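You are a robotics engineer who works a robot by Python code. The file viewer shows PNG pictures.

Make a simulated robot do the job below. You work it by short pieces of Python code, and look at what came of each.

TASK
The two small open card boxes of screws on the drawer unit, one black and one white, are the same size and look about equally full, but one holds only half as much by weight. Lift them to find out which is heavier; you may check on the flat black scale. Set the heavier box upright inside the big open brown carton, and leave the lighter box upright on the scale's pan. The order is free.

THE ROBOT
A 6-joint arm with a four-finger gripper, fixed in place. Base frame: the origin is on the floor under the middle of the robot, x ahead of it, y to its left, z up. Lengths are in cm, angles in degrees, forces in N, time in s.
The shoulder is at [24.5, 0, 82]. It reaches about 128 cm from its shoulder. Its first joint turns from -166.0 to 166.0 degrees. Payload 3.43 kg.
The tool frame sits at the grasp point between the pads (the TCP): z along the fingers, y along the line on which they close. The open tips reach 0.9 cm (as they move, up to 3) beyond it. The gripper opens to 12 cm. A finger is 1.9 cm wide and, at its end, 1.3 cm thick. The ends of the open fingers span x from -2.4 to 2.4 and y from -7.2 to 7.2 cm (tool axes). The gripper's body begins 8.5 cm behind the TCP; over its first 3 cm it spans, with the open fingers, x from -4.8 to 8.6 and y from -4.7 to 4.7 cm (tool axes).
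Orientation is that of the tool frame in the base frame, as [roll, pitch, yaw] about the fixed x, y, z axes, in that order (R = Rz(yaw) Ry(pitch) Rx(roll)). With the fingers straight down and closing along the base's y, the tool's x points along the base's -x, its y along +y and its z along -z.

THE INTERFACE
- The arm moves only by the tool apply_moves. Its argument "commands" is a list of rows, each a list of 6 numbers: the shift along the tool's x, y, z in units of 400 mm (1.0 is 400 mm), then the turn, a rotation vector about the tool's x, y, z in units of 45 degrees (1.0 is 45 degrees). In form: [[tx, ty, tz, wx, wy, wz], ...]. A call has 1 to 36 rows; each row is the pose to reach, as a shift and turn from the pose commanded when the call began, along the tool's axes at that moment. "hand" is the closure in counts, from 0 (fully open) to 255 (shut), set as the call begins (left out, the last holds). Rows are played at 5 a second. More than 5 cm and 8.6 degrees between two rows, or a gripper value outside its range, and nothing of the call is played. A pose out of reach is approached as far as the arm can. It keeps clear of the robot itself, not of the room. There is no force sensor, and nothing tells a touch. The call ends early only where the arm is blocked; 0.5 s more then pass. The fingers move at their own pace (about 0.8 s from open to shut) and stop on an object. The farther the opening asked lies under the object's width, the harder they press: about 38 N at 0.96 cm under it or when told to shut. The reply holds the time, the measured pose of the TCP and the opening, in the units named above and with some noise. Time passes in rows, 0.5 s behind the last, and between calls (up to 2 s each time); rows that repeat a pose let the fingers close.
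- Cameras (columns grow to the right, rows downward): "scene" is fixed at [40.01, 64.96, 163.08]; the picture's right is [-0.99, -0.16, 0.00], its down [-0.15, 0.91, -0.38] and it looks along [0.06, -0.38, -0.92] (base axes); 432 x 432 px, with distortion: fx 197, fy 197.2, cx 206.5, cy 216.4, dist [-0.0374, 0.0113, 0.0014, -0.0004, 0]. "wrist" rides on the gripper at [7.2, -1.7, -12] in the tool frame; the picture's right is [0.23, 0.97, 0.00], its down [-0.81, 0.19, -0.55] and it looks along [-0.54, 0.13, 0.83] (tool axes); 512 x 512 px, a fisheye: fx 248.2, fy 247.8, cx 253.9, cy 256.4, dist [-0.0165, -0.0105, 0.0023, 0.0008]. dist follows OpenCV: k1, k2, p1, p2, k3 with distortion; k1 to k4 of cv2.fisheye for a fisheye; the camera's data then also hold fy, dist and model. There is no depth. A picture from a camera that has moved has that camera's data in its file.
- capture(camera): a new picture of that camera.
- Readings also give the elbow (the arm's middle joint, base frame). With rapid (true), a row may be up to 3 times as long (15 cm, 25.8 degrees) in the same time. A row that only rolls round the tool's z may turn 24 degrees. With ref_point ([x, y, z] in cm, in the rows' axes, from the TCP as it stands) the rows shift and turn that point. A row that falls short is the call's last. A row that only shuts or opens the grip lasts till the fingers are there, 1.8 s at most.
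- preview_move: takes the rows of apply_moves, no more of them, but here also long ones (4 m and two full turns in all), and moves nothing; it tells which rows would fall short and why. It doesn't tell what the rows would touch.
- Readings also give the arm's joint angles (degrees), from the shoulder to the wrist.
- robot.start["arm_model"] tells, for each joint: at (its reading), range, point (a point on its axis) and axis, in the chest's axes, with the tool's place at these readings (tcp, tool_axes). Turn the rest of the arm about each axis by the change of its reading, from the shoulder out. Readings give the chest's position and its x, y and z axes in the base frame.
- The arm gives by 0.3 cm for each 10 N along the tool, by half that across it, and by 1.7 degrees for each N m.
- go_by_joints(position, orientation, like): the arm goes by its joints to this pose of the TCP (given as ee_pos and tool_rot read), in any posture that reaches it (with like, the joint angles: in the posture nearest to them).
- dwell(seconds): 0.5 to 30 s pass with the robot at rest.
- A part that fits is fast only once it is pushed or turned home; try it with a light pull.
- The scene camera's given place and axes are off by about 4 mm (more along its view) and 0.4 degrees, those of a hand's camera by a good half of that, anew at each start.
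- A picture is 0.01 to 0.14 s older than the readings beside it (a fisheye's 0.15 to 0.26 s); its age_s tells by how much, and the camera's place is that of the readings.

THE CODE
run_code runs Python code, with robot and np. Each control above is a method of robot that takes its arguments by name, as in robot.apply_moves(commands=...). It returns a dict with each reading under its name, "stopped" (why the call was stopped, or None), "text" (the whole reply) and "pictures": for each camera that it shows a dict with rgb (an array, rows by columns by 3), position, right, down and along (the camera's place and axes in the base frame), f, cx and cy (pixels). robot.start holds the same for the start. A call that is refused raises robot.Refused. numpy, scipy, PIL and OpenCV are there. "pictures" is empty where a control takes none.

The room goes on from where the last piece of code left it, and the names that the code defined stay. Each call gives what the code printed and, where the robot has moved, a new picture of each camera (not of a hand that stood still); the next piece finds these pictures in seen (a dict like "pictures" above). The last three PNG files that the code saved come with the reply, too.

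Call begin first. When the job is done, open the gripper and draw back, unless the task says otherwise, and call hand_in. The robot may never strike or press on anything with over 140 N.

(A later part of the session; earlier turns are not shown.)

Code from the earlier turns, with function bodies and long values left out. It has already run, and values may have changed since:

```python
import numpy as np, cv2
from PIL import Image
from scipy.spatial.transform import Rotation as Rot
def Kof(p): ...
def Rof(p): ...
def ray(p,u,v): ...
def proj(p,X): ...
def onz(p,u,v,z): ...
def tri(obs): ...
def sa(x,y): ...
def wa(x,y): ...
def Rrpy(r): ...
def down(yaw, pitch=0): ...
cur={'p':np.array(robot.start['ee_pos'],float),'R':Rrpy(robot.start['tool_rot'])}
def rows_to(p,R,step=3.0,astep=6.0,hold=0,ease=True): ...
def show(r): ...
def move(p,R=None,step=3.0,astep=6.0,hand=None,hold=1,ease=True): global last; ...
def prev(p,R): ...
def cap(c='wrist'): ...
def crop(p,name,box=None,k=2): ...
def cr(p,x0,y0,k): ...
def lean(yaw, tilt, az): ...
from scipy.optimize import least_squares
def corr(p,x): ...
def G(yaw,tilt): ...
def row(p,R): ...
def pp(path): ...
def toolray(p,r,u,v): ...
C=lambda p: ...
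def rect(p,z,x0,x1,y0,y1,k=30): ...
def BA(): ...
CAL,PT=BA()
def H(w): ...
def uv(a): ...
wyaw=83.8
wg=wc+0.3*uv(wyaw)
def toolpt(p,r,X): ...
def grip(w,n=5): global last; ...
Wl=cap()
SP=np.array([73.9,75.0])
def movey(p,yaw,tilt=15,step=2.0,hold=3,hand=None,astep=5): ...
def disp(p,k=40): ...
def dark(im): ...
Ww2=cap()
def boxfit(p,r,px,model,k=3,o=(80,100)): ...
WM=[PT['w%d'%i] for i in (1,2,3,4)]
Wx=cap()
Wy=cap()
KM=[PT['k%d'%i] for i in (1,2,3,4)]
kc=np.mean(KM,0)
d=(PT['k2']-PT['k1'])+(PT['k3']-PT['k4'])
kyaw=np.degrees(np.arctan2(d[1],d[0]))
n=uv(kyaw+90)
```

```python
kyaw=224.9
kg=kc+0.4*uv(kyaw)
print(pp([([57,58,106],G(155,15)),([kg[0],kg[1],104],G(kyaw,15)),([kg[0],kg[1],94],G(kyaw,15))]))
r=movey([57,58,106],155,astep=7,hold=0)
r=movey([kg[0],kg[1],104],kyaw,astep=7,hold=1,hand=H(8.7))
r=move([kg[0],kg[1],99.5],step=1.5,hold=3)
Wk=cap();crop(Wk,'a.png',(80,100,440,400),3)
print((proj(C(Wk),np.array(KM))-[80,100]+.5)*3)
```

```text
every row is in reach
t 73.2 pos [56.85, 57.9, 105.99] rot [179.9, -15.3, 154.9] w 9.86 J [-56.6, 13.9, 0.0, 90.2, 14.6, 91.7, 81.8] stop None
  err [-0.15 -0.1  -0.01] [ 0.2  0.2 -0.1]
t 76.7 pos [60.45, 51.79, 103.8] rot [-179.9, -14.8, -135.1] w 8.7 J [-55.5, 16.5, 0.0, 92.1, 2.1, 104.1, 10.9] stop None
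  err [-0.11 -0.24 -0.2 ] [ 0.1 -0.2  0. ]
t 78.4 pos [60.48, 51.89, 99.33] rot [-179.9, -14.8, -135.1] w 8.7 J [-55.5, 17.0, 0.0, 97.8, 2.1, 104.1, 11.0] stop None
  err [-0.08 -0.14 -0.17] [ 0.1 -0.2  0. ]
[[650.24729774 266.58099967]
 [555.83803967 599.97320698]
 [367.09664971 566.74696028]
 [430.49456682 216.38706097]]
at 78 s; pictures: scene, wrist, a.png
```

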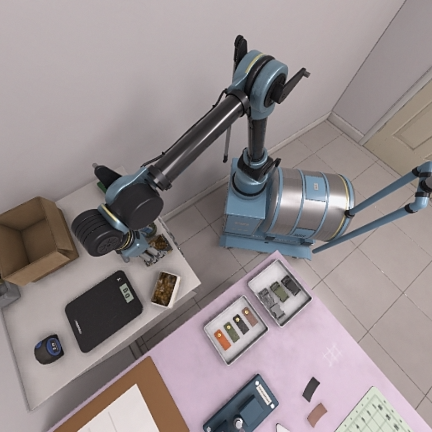

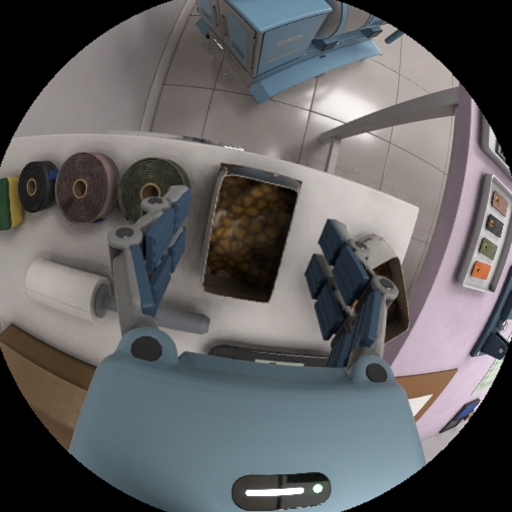

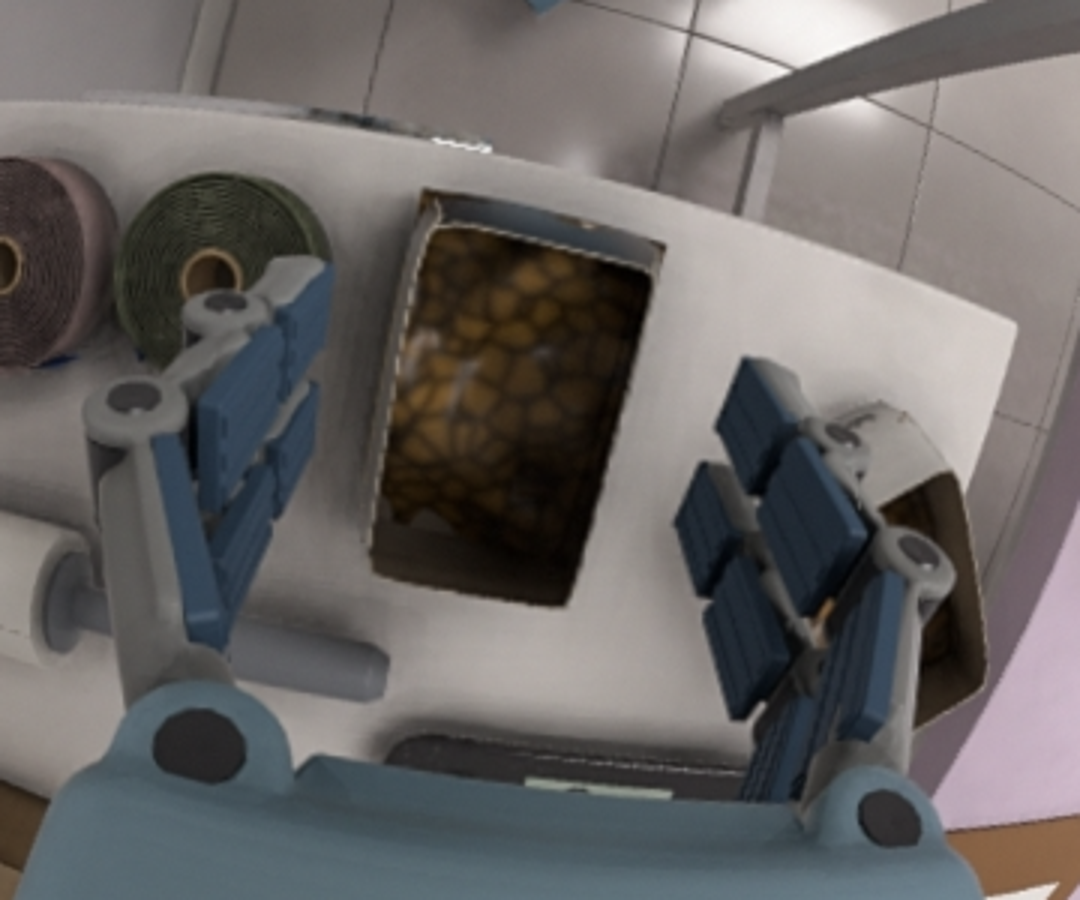

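```python
kg2=kg+0.2*uv(134.9)
r=move([kg2[0],kg2[1],96],step=1.5,hold=0)
r=move([kg2[0],kg2[1],94.2],step=0.8,hold=3)
grip(7.5,3);r=grip(5.6,8)
K0=cap();rK0=r;crop(K0,'a.png',(80,100,440,400),3)
r=move([kg2[0],kg2[1],96.2],step=0.6,hold=4)
K1=cap();crop(K1,'b.png',(80,100,440,400),3)
```

```text
t 79.7 pos [60.21, 52.13, 95.77] rot [-179.9, -14.8, -135.1] w 8.7 J [-55.7, 17.7, 0.0, 102.2, 2.1, 104.1, 11.1] stop None
  err [-0.21 -0.04 -0.23] [ 0.1 -0.2  0. ]
t 81.1 pos [60.12, 52.08, 93.94] rot [-179.9, -14.8, -135.1] w 8.7 J [-55.7, 18.1, 0.0, 104.3, 2.1, 104.1, 11.1] stop None
  err [-0.3  -0.09 -0.26] [ 0.1 -0.2  0. ]
ask 7.5 t 82.1 pos [60.23, 52.12, 94.11] rot [180.0, -14.8, -135.1] w 7.53 J [-55.7, 18.2, 0.0, 104.3, 2.2, 104.1, 11.2] stop None
ask 5.6 t 84.1 pos [60.24, 52.1, 94.14] rot [180.0, -14.9, -135.1] w 7.21 J [-55.7, 18.2, 0.0, 104.3, 2.2, 104.2, 11.1] stop None
t 86.2 pos [60.34, 51.98, 96.09] rot [180.0, -14.9, -135.1] w 7.21 J [-55.7, 17.7, 0.0, 101.7, 2.3, 104.2, 11.1] stop None
  err [-0.08 -0.19 -0.11] [ 0.1 -0.1  0. ]
at 86 s; pictures: scene, wrist, a.png, b.png
```

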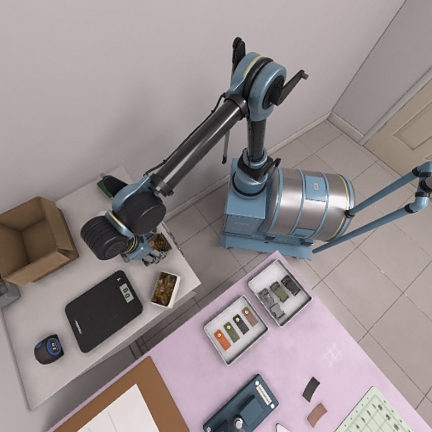

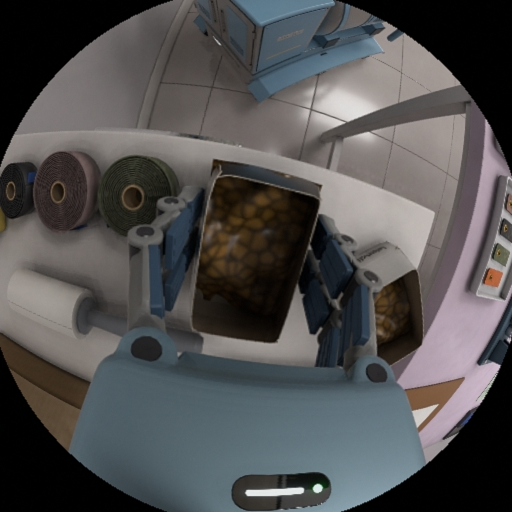

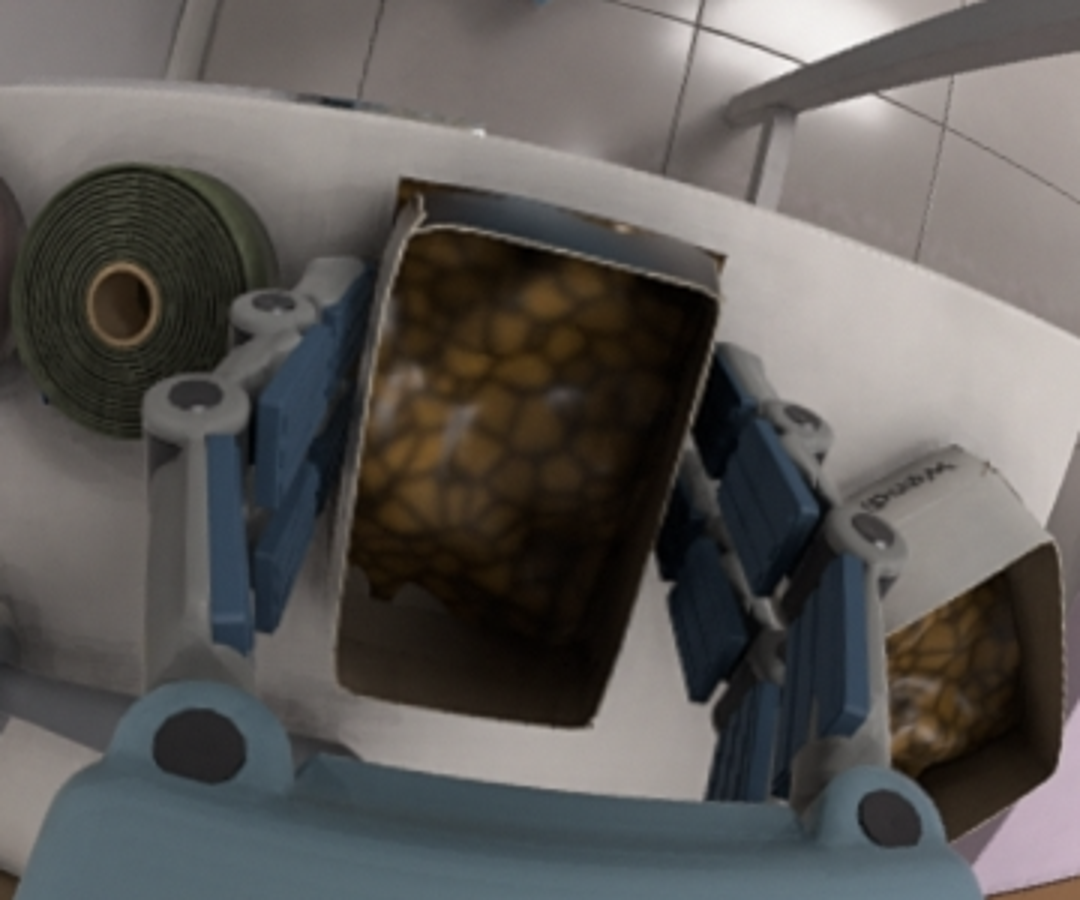

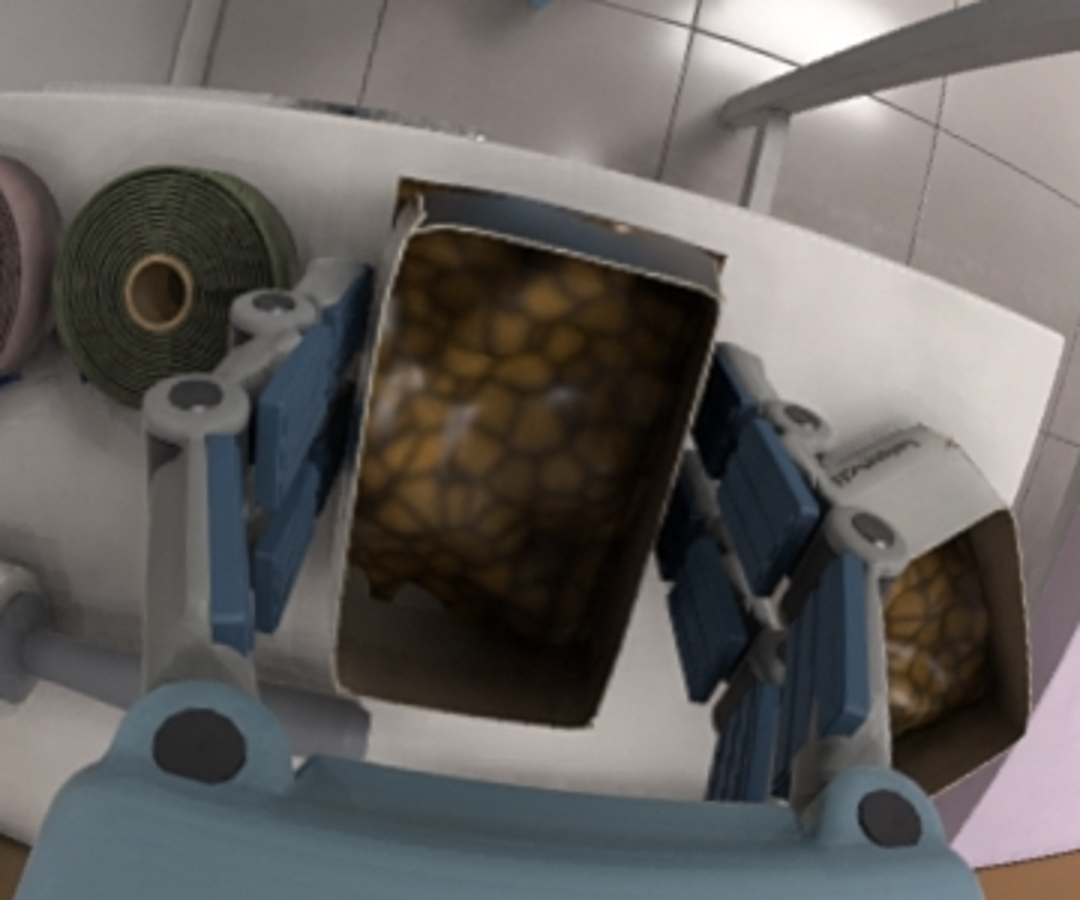

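```python
def slip(ref,p=None):
    if p is None: p=cap()
    def prep(im):
        g=np.log(cv2.cvtColor(im,cv2.COLOR_RGB2GRAY).astype(np.float32)+8); return cv2.GaussianBlur(g,(0,0),1)-cv2.GaussianBlur(g,(0,0),5)
    a=prep(ref['rgb']); b=prep(p['rgb']); best=None
    for s in np.arange(0.84,1.07,0.01):
        M=cv2.getRotationMatrix2D((255,240),0,s); t=cv2.warpAffine(a,M,(512,512))[195:285,225:285]
        m=cv2.matchTemplate(b[175:305,205:305],t,cv2.TM_CCOEFF_NORMED); _,v,_,l=cv2.minMaxLoc(m)
        if best is None or v>best[0]: best=(round(v,2),round(s,2),l[0]-20,l[1]-20)
    print('  seat: corr,scale,du,dv',best); return best
def ok(b): 
    assert b[1]>=0.975 and abs(b[2])<=2 and abs(b[3])<=3, 'slip'
slip(Wl,Wx); ok(slip(K0,K1))
r=move([kg2[0],kg2[1],101],step=1.2,hold=2); ok(slip(K0))
r=movey([66,62,101],180,step=1.5,astep=4,hold=2); ok(slip(K0))
r=movey([*SP,100],134,step=1.5,astep=4,hold=2); ok(slip(K0))
r=movey([*SP,96.7],134,step=1.0); ok(slip(K0))
ims=[disp(cap())]
r=move([*SP,96.35],step=1,hold=3); ims.append(disp(cap()))
Image.fromarray(np.vstack(ims)).save('a.png')
```

```text
seat: corr,scale,du,dv (0.95, np.float64(0.9), -2, -7)
  seat: corr,scale,du,dv (0.99, np.float64(1.0), 0, 0)
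t 88.1 pos [60.29, 52.24, 100.85] rot [180.0, -14.9, -135.1] w 7.21 J [-55.7, 16.9, 0.0, 95.7, 2.3, 104.2, 11.2] stop None
  err [-0.13  0.07 -0.15] [ 0.1 -0.1  0. ]
  seat: corr,scale,du,dv (0.99, np.float64(1.0), 0, 0)
t 92.2 pos [65.99, 61.92, 100.9] rot [179.9, -15.2, 179.9] w 7.21 J [-53.3, 27.4, 0.0, 91.2, 11.7, 98.5, 54.2] stop None
  err [-0.01 -0.08 -0.1 ] [ 0.1  0.2 -0.1]
  seat: corr,scale,du,dv (0.82, np.float64(1.0), 0, 0)
t 96.5 pos [73.87, 75.08, 99.86] rot [179.9, -15.1, 134.0] w 7.21 J [-53.5, 42.6, 0.0, 82.7, 14.2, 86.9, 99.0] stop None
  err [-0.03  0.08 -0.14] [ 0.1 -0.  -0. ]
  seat: corr,scale,du,dv (0.65, np.float64(1.0), 0, 0)
t 98.4 pos [73.85, 74.84, 96.6] rot [179.9, -15.1, 134.0] w 7.21 J [-53.5, 42.0, 0.0, 87.3, 14.2, 87.0, 99.0] stop None
  err [-0.05 -0.16 -0.1 ] [ 0.1 -0.  -0. ]
  seat: corr,scale,du,dv (0.66, np.float64(1.0), 0, 0)
t 99.3 pos [73.89, 74.9, 96.3] rot [179.9, -15.1, 134.0] w 7.21 J [-53.5, 42.0, 0.0, 87.6, 14.2, 87.0, 99.0] stop None
  err [-0.01 -0.1  -0.05] [ 0.1 -0.  -0. ]
at 99 s; pictures: scene, wrist, a.png
```

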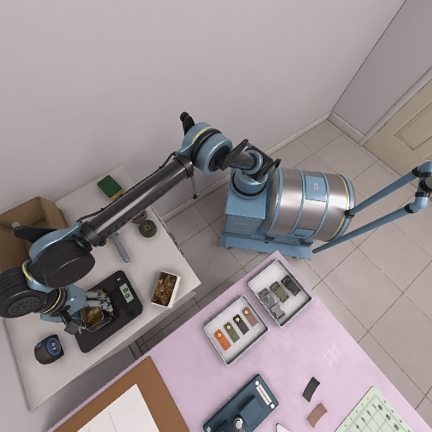

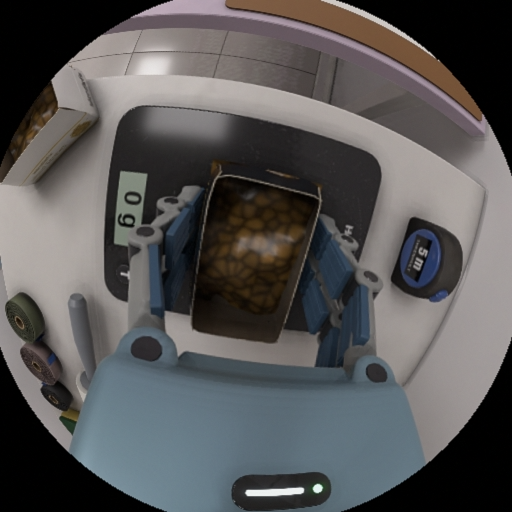

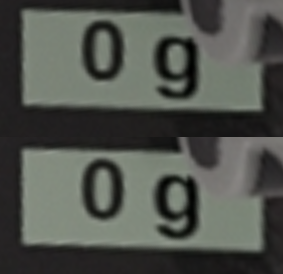

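```python
r=move([*SP,96.05],step=1,hold=4); Image.fromarray(disp(cap())).save('a.png')
```

```text
t 100.4 pos [73.72, 74.8, 95.99] rot [179.9, -15.1, 134.0] w 7.21 J [-53.5, 41.8, 0.0, 88.3, 14.2, 87.0, 99.0] stop None
  err [-0.18 -0.2  -0.06] [ 0.1 -0.  -0. ]
at 100 s; pictures: scene, wrist, a.png
```

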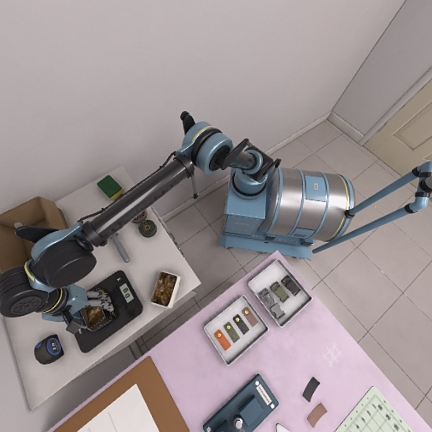

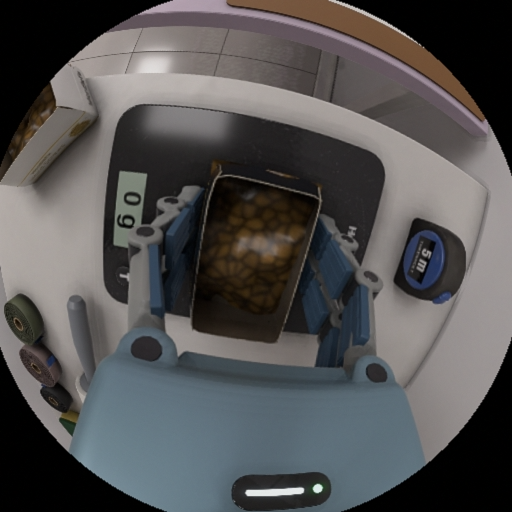

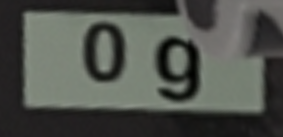

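```python
r=move([*SP,95.9],step=1,hold=5); Image.fromarray(disp(cap())).save('a.png')
```

```text
t 101.7 pos [73.74, 74.75, 95.84] rot [179.9, -14.8, 134.1] w 7.21 J [-53.5, 41.9, 0.0, 88.3, 14.1, 87.1, 99.1] stop None
  err [-0.16 -0.25 -0.06] [-0.1 -0.2  0.1]
at 102 s; pictures: scene, wrist, a.png
```

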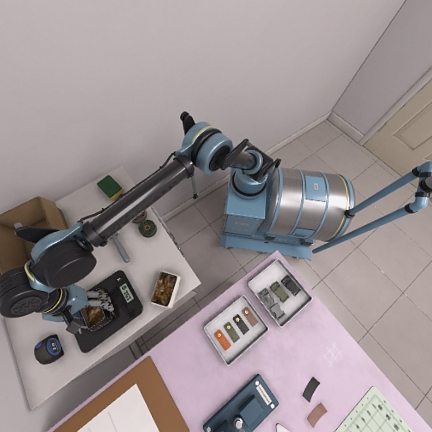

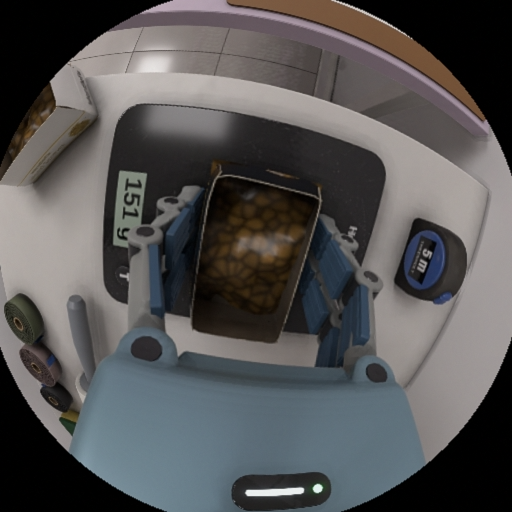

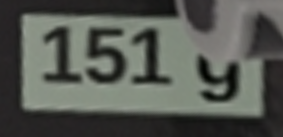

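```python
grip(9.8,6)
r=move([*SP,101.5],step=1.5,hold=1)
r=move([70,71,103],step=2,hold=6)
Wb=cap();Image.fromarray(disp(Wb)).save('a.png')
```

```text
ask 9.8 t 103.3 pos [73.65, 74.8, 95.82] rot [-180.0, -14.8, 134.1] w 9.76 J [-53.5, 41.9, 0.0, 88.4, 14.1, 87.1, 99.0] stop None
t 104.9 pos [73.74, 74.77, 101.44] rot [-180.0, -14.8, 134.1] w 9.76 J [-53.6, 42.9, 0.0, 80.3, 14.1, 87.1, 99.1] stop None
  err [-0.16 -0.23 -0.06] [-0.1 -0.1  0.1]
t 107.2 pos [69.8, 70.9, 102.99] rot [-180.0, -14.8, 134.1] w 9.76 J [-54.1, 34.2, 0.0, 84.7, 14.1, 87.0, 99.7] stop None
  err [-0.2  -0.1  -0.01] [-0.1 -0.1  0.1]
at 107 s; pictures: scene, wrist, a.png
```

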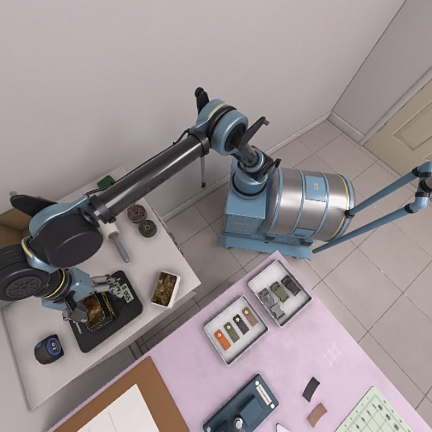

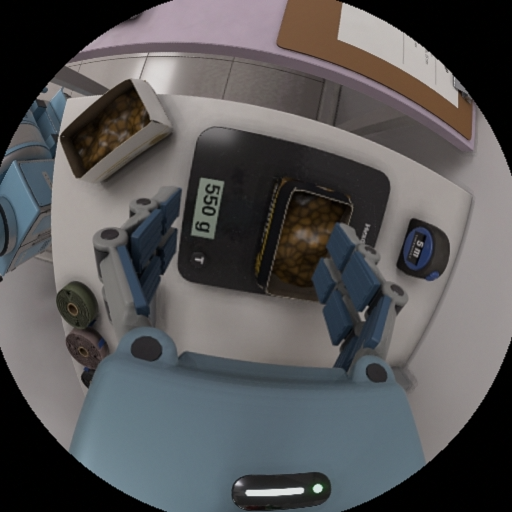

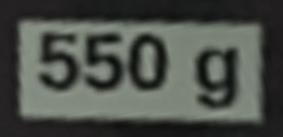

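```python
ims=[disp(Ww2),disp(Wb)]
for t in (2,5,10):
    robot.dwell(seconds=t); Wb2=cap(); ims.append(disp(Wb2))
Image.fromarray(np.vstack(ims)).resize((566,137*2*5)).save('a.png')
Image.fromarray(np.hstack([Ww2['rgb'][110:320,160:410],Wb2['rgb'][110:320,160:410]])).resize((1500,630),Image.BICUBIC).save('b.png')
```

```text
at 124 s; pictures: scene, wrist, a.png, b.png
```

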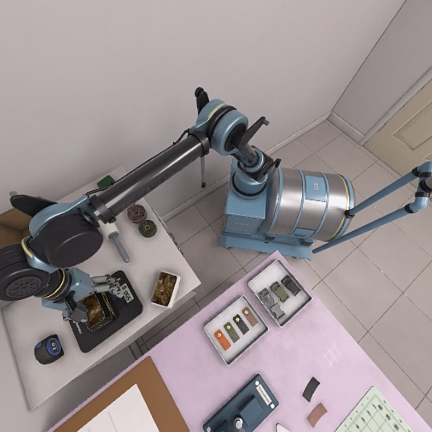

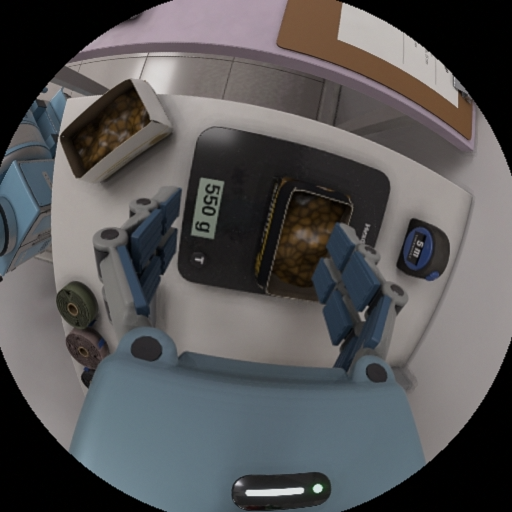

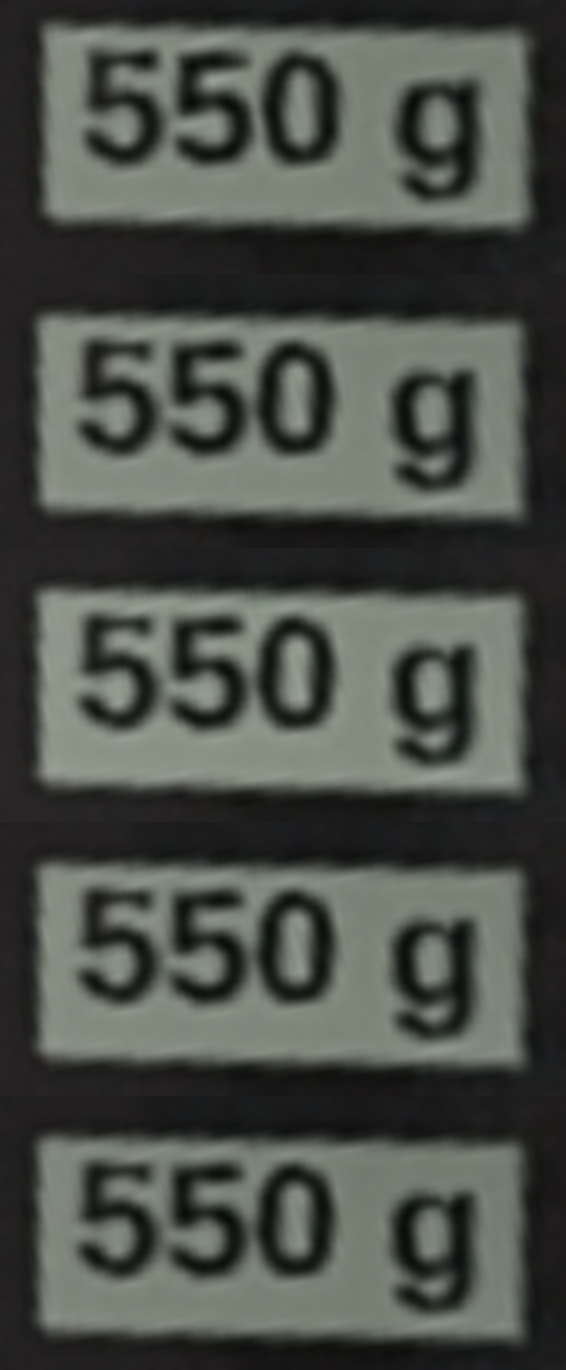

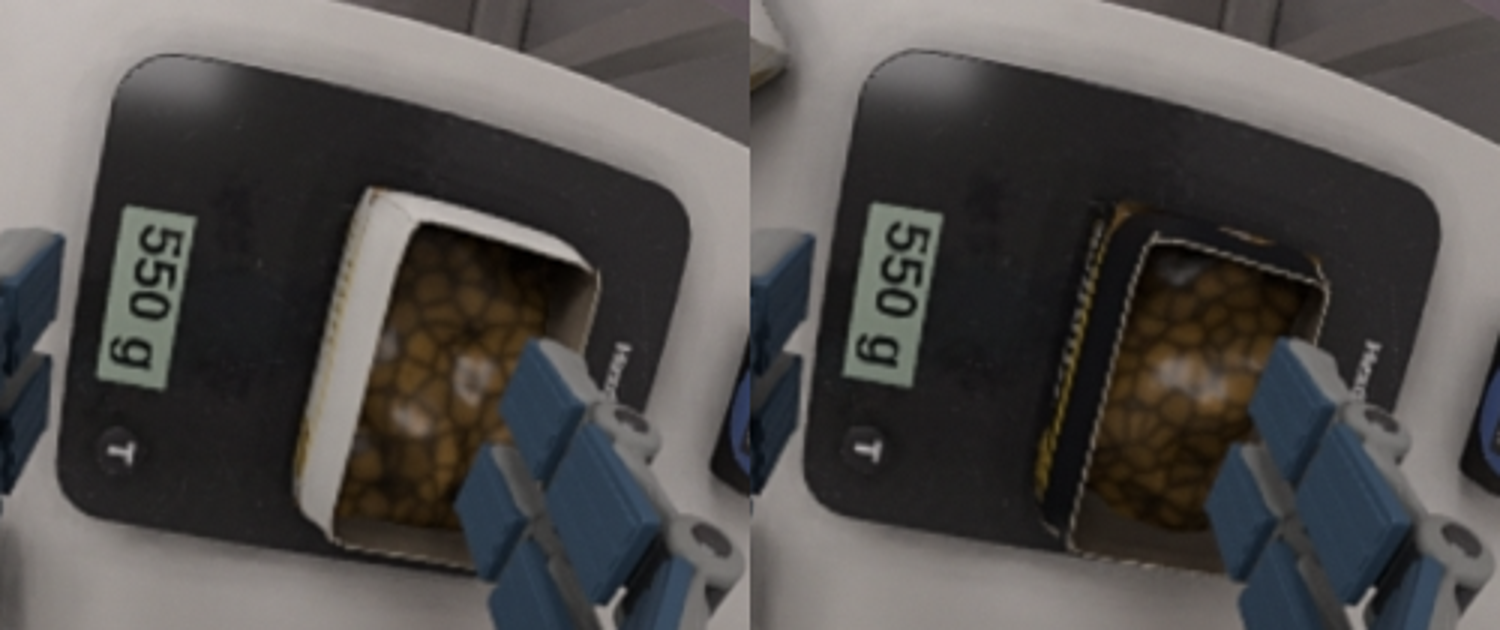

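```python
r=move([*SP,101.5],step=2,hold=1)
r=move([*SP,96.0],step=1.5,hold=3)
ims=[disp(cap())]
grip(7.5,3);r=grip(5.6,6); K2=cap(); ims.append(disp(K2))
for z in (95.9,95.8):
    r=move([*SP,z],step=1,hold=5); ims.append(disp(cap()))
r=move([*SP,96.0],step=1,hold=5); ims.append(disp(cap()))
Image.fromarray(np.vstack(ims)).save('a.png')
```

```text
t 125.6 pos [73.77, 74.98, 101.4] rot [-179.9, -15.0, 134.0] w 9.76 J [-53.6, 43.0, 0.0, 80.3, 14.1, 87.2, 99.1] stop None
  err [-0.13 -0.02 -0.1 ] [-0.1  0.1  0. ]
t 127.5 pos [73.78, 74.78, 96.06] rot [-180.0, -15.0, 134.0] w 9.76 J [-53.4, 42.1, 0.0, 88.0, 14.1, 87.1, 99.0] stop None
  err [-0.12 -0.22  0.06] [-0.  0.  0.]
ask 7.5 t 128.5 pos [73.81, 74.75, 96.01] rot [-180.0, -15.1, 134.0] w 7.51 J [-53.5, 42.0, 0.0, 88.1, 14.2, 87.2, 99.0] stop None
ask 5.6 t 130.1 pos [73.82, 74.78, 96.03] rot [-179.9, -15.0, 134.0] w 7.19 J [-53.4, 42.0, 0.0, 88.0, 14.3, 87.2, 99.0] stop None
t 131.4 pos [73.82, 74.75, 96.02] rot [-179.9, -15.0, 134.0] w 7.19 J [-53.4, 42.0, 0.0, 88.1, 14.3, 87.2, 99.0] stop None
  err [-0.08 -0.25  0.12] [-0.1  0.1  0. ]
t 132.7 pos [73.8, 74.78, 96.02] rot [-179.9, -15.0, 134.0] w 7.19 J [-53.4, 42.1, 0.0, 88.0, 14.3, 87.2, 99.0] stop None
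  err [-0.1  -0.22  0.22] [-0.1  0.1  0. ]
t 134.0 pos [73.87, 74.82, 95.96] rot [-179.9, -15.2, 133.9] w 7.19 J [-53.4, 42.2, 0.0, 87.9, 14.3, 87.2, 99.0] stop None
  err [-0.03 -0.18 -0.04] [ 0.1  0.2 -0.1]
at 134 s; pictures: scene, wrist, a.png
```

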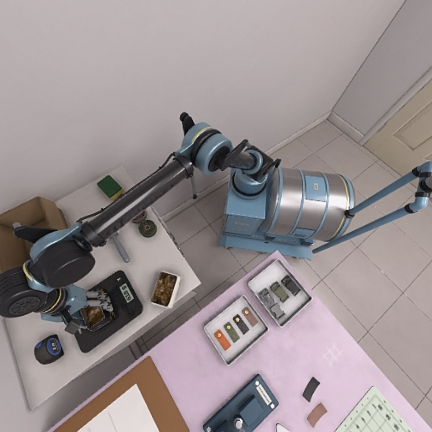

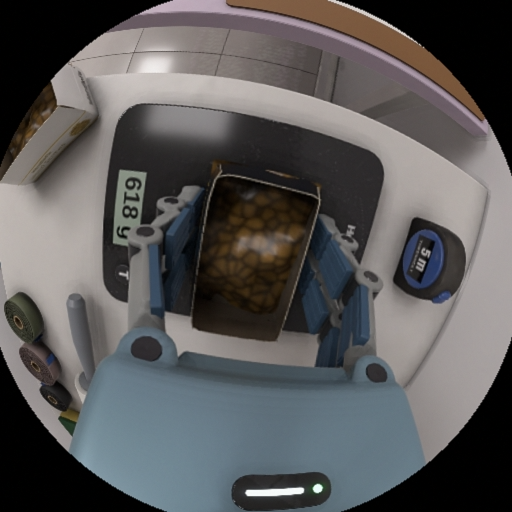

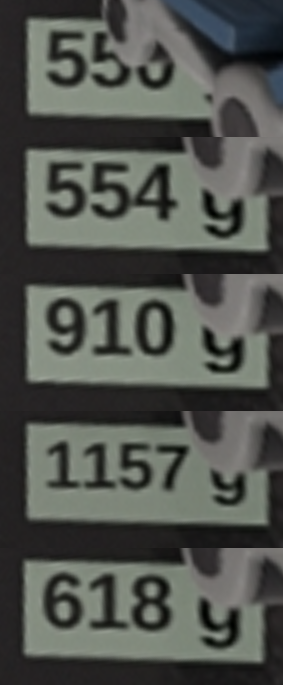

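```python
import io,contextlib
def heft(xy,n=8,zs=(97.5,98.5)):
    E=[]
    for i in range(n):
        for z in zs:
            with contextlib.redirect_stdout(io.StringIO()): r=move([*xy,z],step=1,hold=3)
            E.append(np.r_[np.array(r['ee_pos'])-cur['p'],(Rrpy(r['tool_rot'])*cur['R'].inv()).as_rotvec(degrees=True)])
    E=np.array(E); print('z',E[:,2].round(2)); print('mean',E.mean(0).round(3),'se',(E.std(0)/np.sqrt(len(E))).round(3)); return E
r=move([*SP,97.5],step=0.6,hold=2); ok(slip(K2))
Ek=heft(SP); ok(slip(K2))
r=move([*SP,96.4],step=0.8,hold=2)
r=move([*SP,96.0],step=0.5,hold=5); Image.fromarray(disp(cap())).save('a.png')
```

```text
t 135.3 pos [73.82, 74.99, 97.23] rot [-179.9, -15.0, 134.0] w 7.19 J [-53.5, 42.3, 0.0, 86.1, 14.3, 87.2, 99.1] stop None
  err [-0.08 -0.01 -0.27] [-0.1  0.1  0. ]
  seat: corr,scale,du,dv (1.0, np.float64(1.0), 0, 0)
z [-0.25 -0.23 -0.05 -0.15  0.01 -0.08 -0.12 -0.17 -0.18 -0.1  -0.28 -0.3
 -0.17 -0.3  -0.13 -0.22]
mean [-0.131 -0.09  -0.17  -0.067  0.069  0.026] se [0.021 0.022 0.022 0.    0.    0.   ]
  seat: corr,scale,du,dv (1.0, np.float64(1.0), 0, 0)
t 154.2 pos [73.85, 75.03, 96.33] rot [-179.9, -15.0, 134.0] w 7.19 J [-53.5, 42.3, 0.0, 87.4, 14.3, 87.2, 99.1] stop None
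  err [-0.05  0.03 -0.07] [-0.1  0.1  0. ]
t 155.7 pos [73.81, 75.04, 95.98] rot [-179.9, -15.0, 134.0] w 7.19 J [-53.5, 42.3, 0.0, 87.8, 14.3, 87.2, 99.1] stop None
  err [-0.09  0.04 -0.02] [-0.1  0.1  0. ]
at 156 s; pictures: scene, wrist, a.png
```

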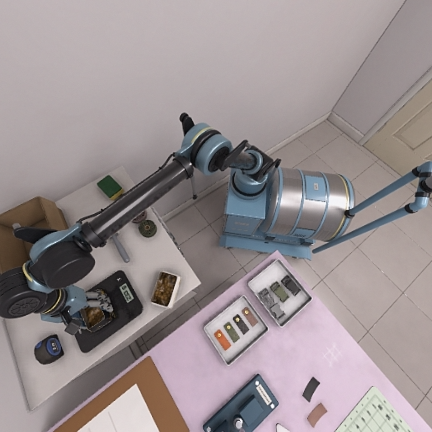

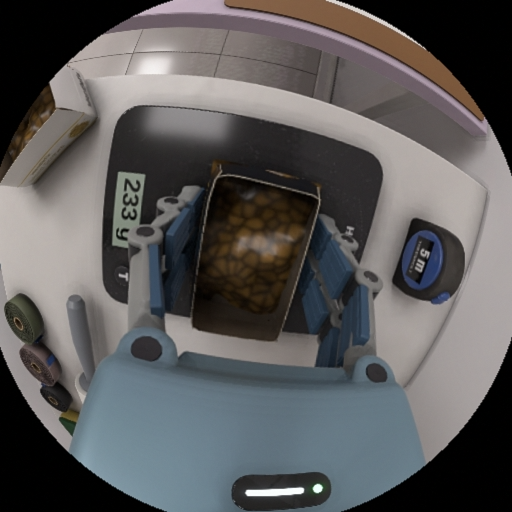

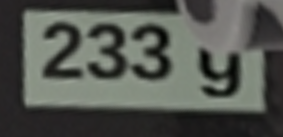

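```python
grip(9.8,6)
E0=heft(SP)
r=move([*SP,96.0],step=1,hold=4); Image.fromarray(disp(cap())).save('a.png')
```

```text
ask 9.8 t 157.3 pos [73.73, 74.98, 95.91] rot [-179.9, -15.1, 134.0] w 9.77 J [-53.5, 42.2, 0.0, 88.1, 14.4, 87.2, 99.0] stop None
z [-0.1  -0.15 -0.3  -0.17 -0.01 -0.22 -0.11 -0.11 -0.11 -0.15 -0.04 -0.15
 -0.09 -0.21 -0.16 -0.1 ]
mean [-0.12  -0.087 -0.136  0.005  0.139  0.026] se [0.02  0.02  0.017 0.    0.    0.   ]
t 176.8 pos [73.66, 74.85, 95.86] rot [-179.9, -15.1, 134.0] w 9.77 J [-53.5, 42.1, 0.0, 88.2, 14.4, 87.2, 99.0] stop None
  err [-0.24 -0.15 -0.14] [0.  0.1 0. ]
at 177 s; pictures: scene, wrist, a.png
```

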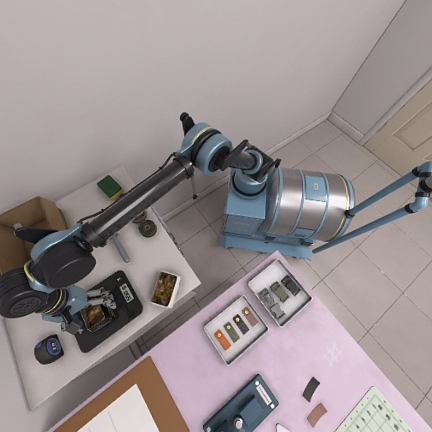

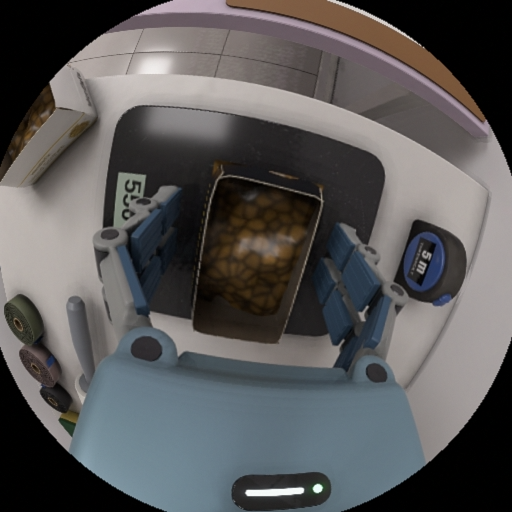

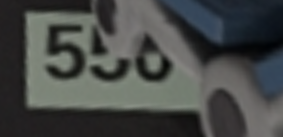

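```python
SC=np.array([72.85,74.05]); es=uv(44.5)[:2]
r=move([*SP,96.15],step=1,hold=3)
grip(7.5,3);r=grip(5.6,6); K3=cap(); z0=r['ee_pos'][2]
r=move([*SP,97.8],step=0.6,hold=1); ok(slip(K3))
P2=SC-1.6*es
r=move([*P2,97.8],step=1,hold=1)
r=move([*P2,96.5],step=0.8,hold=2); ok(slip(K3))
r=move([*P2,z0+0.1],step=0.5,hold=4); ims=[disp(cap())]
grip(9.8,6)
r=move([*P2,101.5],step=1.5,hold=1)
r=move([*(P2-5.5*es),103],step=2,hold=8)
Wb3=cap(); ims.append(disp(Wb3)); Image.fromarray(np.vstack(ims)).save('a.png')
```

```text
t 177.7 pos [73.71, 74.87, 95.97] rot [-179.9, -15.1, 134.0] w 9.77 J [-53.5, 42.0, 0.0, 88.1, 14.4, 87.2, 99.0] stop None
  err [-0.19 -0.13 -0.18] [0.  0.1 0. ]
ask 7.5 t 178.7 pos [73.72, 74.85, 95.97] rot [-179.8, -15.1, 134.0] w 7.47 J [-53.5, 42.0, 0.0, 88.1, 14.5, 87.3, 99.0] stop None
ask 5.6 t 180.4 pos [73.72, 74.87, 95.96] rot [179.9, -15.1, 134.1] w 7.19 J [-53.5, 41.9, 0.0, 88.1, 14.3, 87.0, 99.0] stop None
t 181.7 pos [73.81, 74.98, 97.62] rot [180.0, -15.1, 134.0] w 7.19 J [-53.5, 42.2, 0.0, 85.7, 14.3, 87.1, 99.1] stop None
  err [-0.09 -0.02 -0.18] [0.1 0.1 0. ]
  seat: corr,scale,du,dv (1.0, np.float64(1.0), 0, 0)
t 183.3 pos [71.46, 72.9, 97.56] rot [180.0, -15.1, 134.0] w 7.19 J [-53.9, 37.6, 0.0, 89.0, 14.3, 87.0, 99.4] stop None
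  err [-0.25 -0.03 -0.24] [0.1 0.1 0. ]
t 184.3 pos [71.67, 72.71, 96.39] rot [180.0, -15.1, 134.0] w 7.19 J [-53.8, 37.5, 0.0, 90.9, 14.3, 87.0, 99.4] stop None
  err [-0.04 -0.22 -0.11] [0.1 0.1 0. ]
  seat: corr,scale,du,dv (1.0, np.float64(1.0), 0, 0)
t 185.6 pos [71.67, 72.76, 96.02] rot [180.0, -15.1, 134.0] w 7.19 J [-53.8, 37.6, 0.0, 91.2, 14.3, 87.0, 99.3] stop None
  err [-0.04 -0.17 -0.04] [0.1 0.1 0. ]
ask 9.8 t 187.2 pos [71.57, 72.86, 96.1] rot [180.0, -15.2, 134.0] w 9.75 J [-53.8, 37.5, 0.0, 91.3, 14.4, 87.0, 99.4] stop None
t 188.7 pos [71.72, 72.91, 101.26] rot [180.0, -15.1, 134.0] w 9.75 J [-53.9, 38.0, 0.0, 84.1, 14.3, 87.0, 99.4] stop None
  err [ 0.01 -0.02 -0.24] [0.1 0.1 0. ]
t 191.4 pos [67.53, 68.94, 102.72] rot [180.0, -15.2, 134.0] w 9.75 J [-54.6, 30.0, 0.0, 87.4, 14.3, 86.8, 100.1] stop None
  err [-0.26 -0.13 -0.28] [0.1 0.1 0. ]
at 191 s; pictures: scene, wrist, a.png
```

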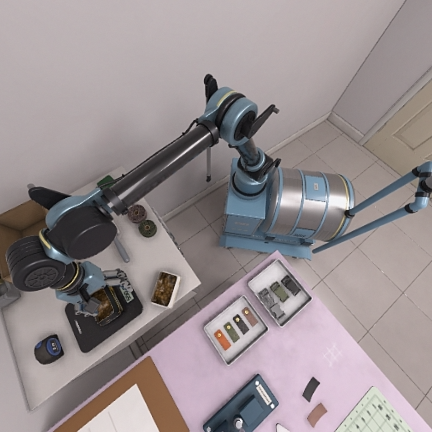

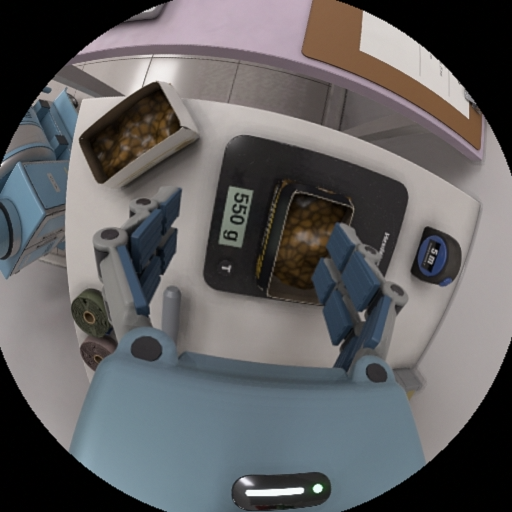

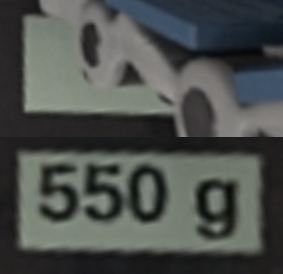

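```python
r=move([*P2,101.5],step=2,hold=1)
r=move([*P2,96.15],step=1.5,hold=3)
grip(7.5,3);r=grip(5.6,8); K4=cap(); z0=r['ee_pos'][2]; slip(K0,K4)
r=move([*P2,98],step=0.6,hold=1); ok(slip(K4))
r=move([*P2,100.5],step=1.2,hold=1); ok(slip(K4))
r=movey([66,62,100.5],180,step=1.5,astep=4,hold=1); ok(slip(K4))
r=movey([kg2[0],kg2[1],100],kyaw,step=1.5,astep=4,hold=2,hand=None); ok(slip(K4))
r=move([kg2[0],kg2[1],95.5],step=1.2,hold=2); ok(slip(K4))
crop(cap(),'a.png',(80,100,440,400),3)
```

```text
t 192.9 pos [71.64, 72.83, 101.4] rot [-179.9, -15.2, 134.0] w 9.75 J [-53.8, 38.0, 0.0, 84.1, 14.4, 87.1, 99.4] stop None
  err [-0.07 -0.1  -0.1 ] [0.1 0.2 0. ]
t 194.8 pos [71.5, 72.82, 96.0] rot [180.0, -15.2, 134.0] w 9.75 J [-53.8, 37.6, 0.0, 91.3, 14.4, 87.0, 99.3] stop None
  err [-0.21 -0.11 -0.15] [0.1 0.1 0. ]
ask 7.5 t 195.8 pos [71.52, 72.87, 96.0] rot [-179.9, -15.2, 134.0] w 7.46 J [-53.8, 37.7, 0.0, 91.3, 14.4, 87.1, 99.3] stop None
ask 5.6 t 197.8 pos [71.53, 72.84, 96.01] rot [-179.9, -15.4, 134.0] w 7.21 J [-53.8, 37.7, 0.0, 91.3, 14.5, 87.1, 99.3] stop None
  seat: corr,scale,du,dv (0.65, np.float64(1.0), 0, 0)
t 199.4 pos [71.5, 72.96, 97.87] rot [-179.9, -15.4, 134.0] w 7.21 J [-53.9, 37.5, 0.0, 88.9, 14.5, 87.1, 99.4] stop None
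  err [-0.21  0.03 -0.13] [0.2 0.3 0. ]
  seat: corr,scale,du,dv (1.0, np.float64(1.0), 0, 0)
t 200.8 pos [71.52, 73.05, 100.36] rot [-179.9, -15.4, 134.0] w 7.21 J [-53.9, 37.9, 0.0, 85.4, 14.5, 87.1, 99.5] stop None
  err [-0.19  0.12 -0.14] [0.2 0.3 0. ]
  seat: corr,scale,du,dv (1.0, np.float64(1.0), 0, 0)
t 204.9 pos [65.92, 61.91, 100.25] rot [179.8, -15.2, -180.0] w 7.21 J [-53.3, 27.4, 0.0, 92.0, 11.8, 98.4, 54.2] stop None
  err [-0.08 -0.09 -0.25] [ 0.2  0.2 -0.1]
  seat: corr,scale,du,dv (0.82, np.float64(1.01), 0, 0)
t 209.0 pos [60.21, 52.08, 99.7] rot [179.9, -14.7, -135.3] w 7.21 J [-55.7, 16.9, 0.0, 97.1, 2.3, 104.0, 11.2] stop None
  err [-0.21 -0.09 -0.3 ] [ 0.3 -0.1 -0.2]
  seat: corr,scale,du,dv (0.66, np.float64(1.0), 0, 0)
t 210.7 pos [60.25, 52.13, 95.41] rot [179.9, -14.8, -135.1] w 7.21 J [-55.7, 17.9, 0.0, 102.7, 2.3, 104.0, 11.2] stop None
  err [-0.17 -0.04 -0.09] [ 0.2 -0.1 -0. ]
  seat: corr,scale,du,dv (0.66, np.float64(1.0), 0, 0)
at 211 s; pictures: scene, wrist, a.png
```

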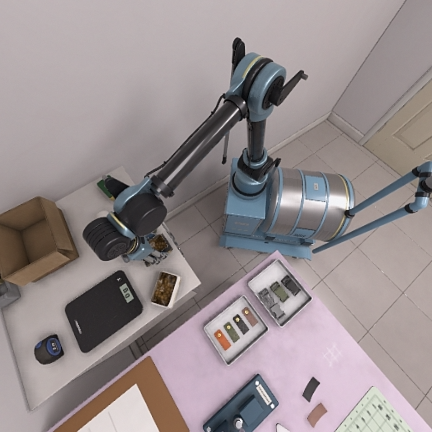

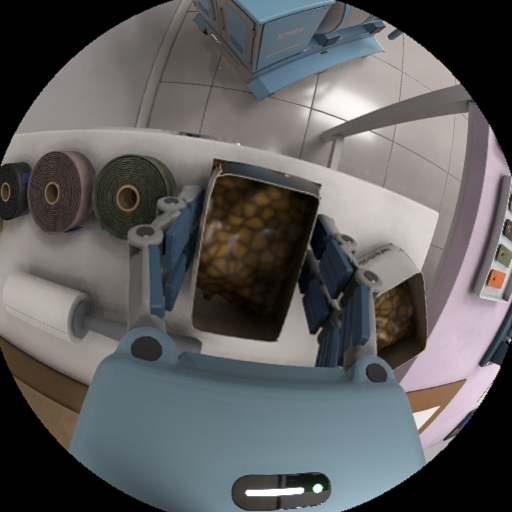

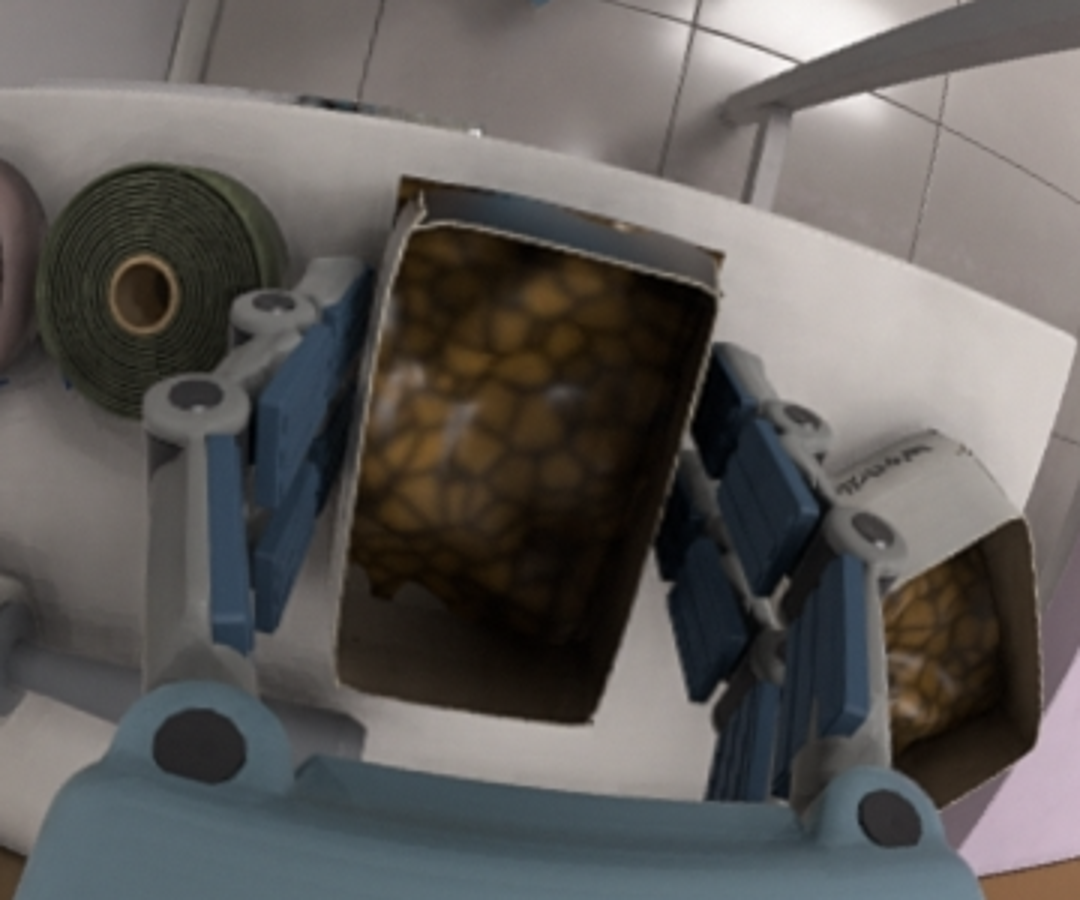

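```python
r=move([kg2[0],kg2[1],94.28],step=0.5,hold=4)
grip(8.6,5)
r=move([kg2[0],kg2[1],104],step=1.8,hold=1)
crop(cap(),'a.png',(80,100,440,400),2)
r=movey([57,58,106],155,astep=7,hold=0,hand=H(9.8))
r=movey([wg[0],wg[1],104],wyaw,astep=7,hold=1)
r=move([wg[0],wg[1],100],step=1.5,hold=3)
Wz=cap();crop(Wz,'b.png',(80,100,440,400),3)
print((proj(C(Wz),np.array(WM))-[80,100]+.5)*3)
```

```text
t 212.4 pos [60.25, 52.17, 94.16] rot [180.0, -15.0, -135.2] w 7.21 J [-55.7, 18.3, 0.0, 104.1, 2.3, 104.3, 11.2] stop None
  err [-0.17 -0.   -0.12] [ 0.  -0.  -0.1]
ask 8.6 t 213.8 pos [60.24, 52.11, 94.15] rot [180.0, -15.1, -135.2] w 8.55 J [-55.6, 18.3, 0.0, 104.2, 2.3, 104.4, 11.2] stop None
t 216.2 pos [60.25, 52.16, 103.93] rot [179.9, -15.1, -135.2] w 8.55 J [-55.7, 16.7, 0.0, 92.0, 2.3, 104.4, 11.3] stop None
  err [-0.17 -0.01 -0.07] [-0.   0.1 -0.1]
t 219.7 pos [56.89, 57.93, 105.78] rot [179.8, -15.2, 155.1] w 9.75 J [-56.6, 13.8, 0.0, 90.3, 14.4, 91.6, 81.7] stop None
  err [-0.11 -0.07 -0.22] [0.3 0.1 0. ]
t 223.2 pos [53.5, 65.13, 103.82] rot [180.0, -15.1, 83.9] w 9.75 J [-65.6, 12.1, 0.0, 93.5, 4.3, 75.4, 161.0] stop None
  err [-0.2   0.06 -0.18] [ 0.1 -0.   0.1]
t 224.9 pos [53.43, 65.04, 99.83] rot [180.0, -15.1, 83.9] w 9.75 J [-65.6, 12.6, 0.0, 98.5, 4.3, 75.4, 161.0] stop None
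  err [-0.27 -0.03 -0.17] [ 0.1 -0.   0.1]
[[386.6602397  555.17831929]
 [458.12745607 203.25563068]
 [677.95335919 255.62505929]
 [585.18956267 590.62133722]]
at 225 s; pictures: scene, wrist, a.png, b.png
```

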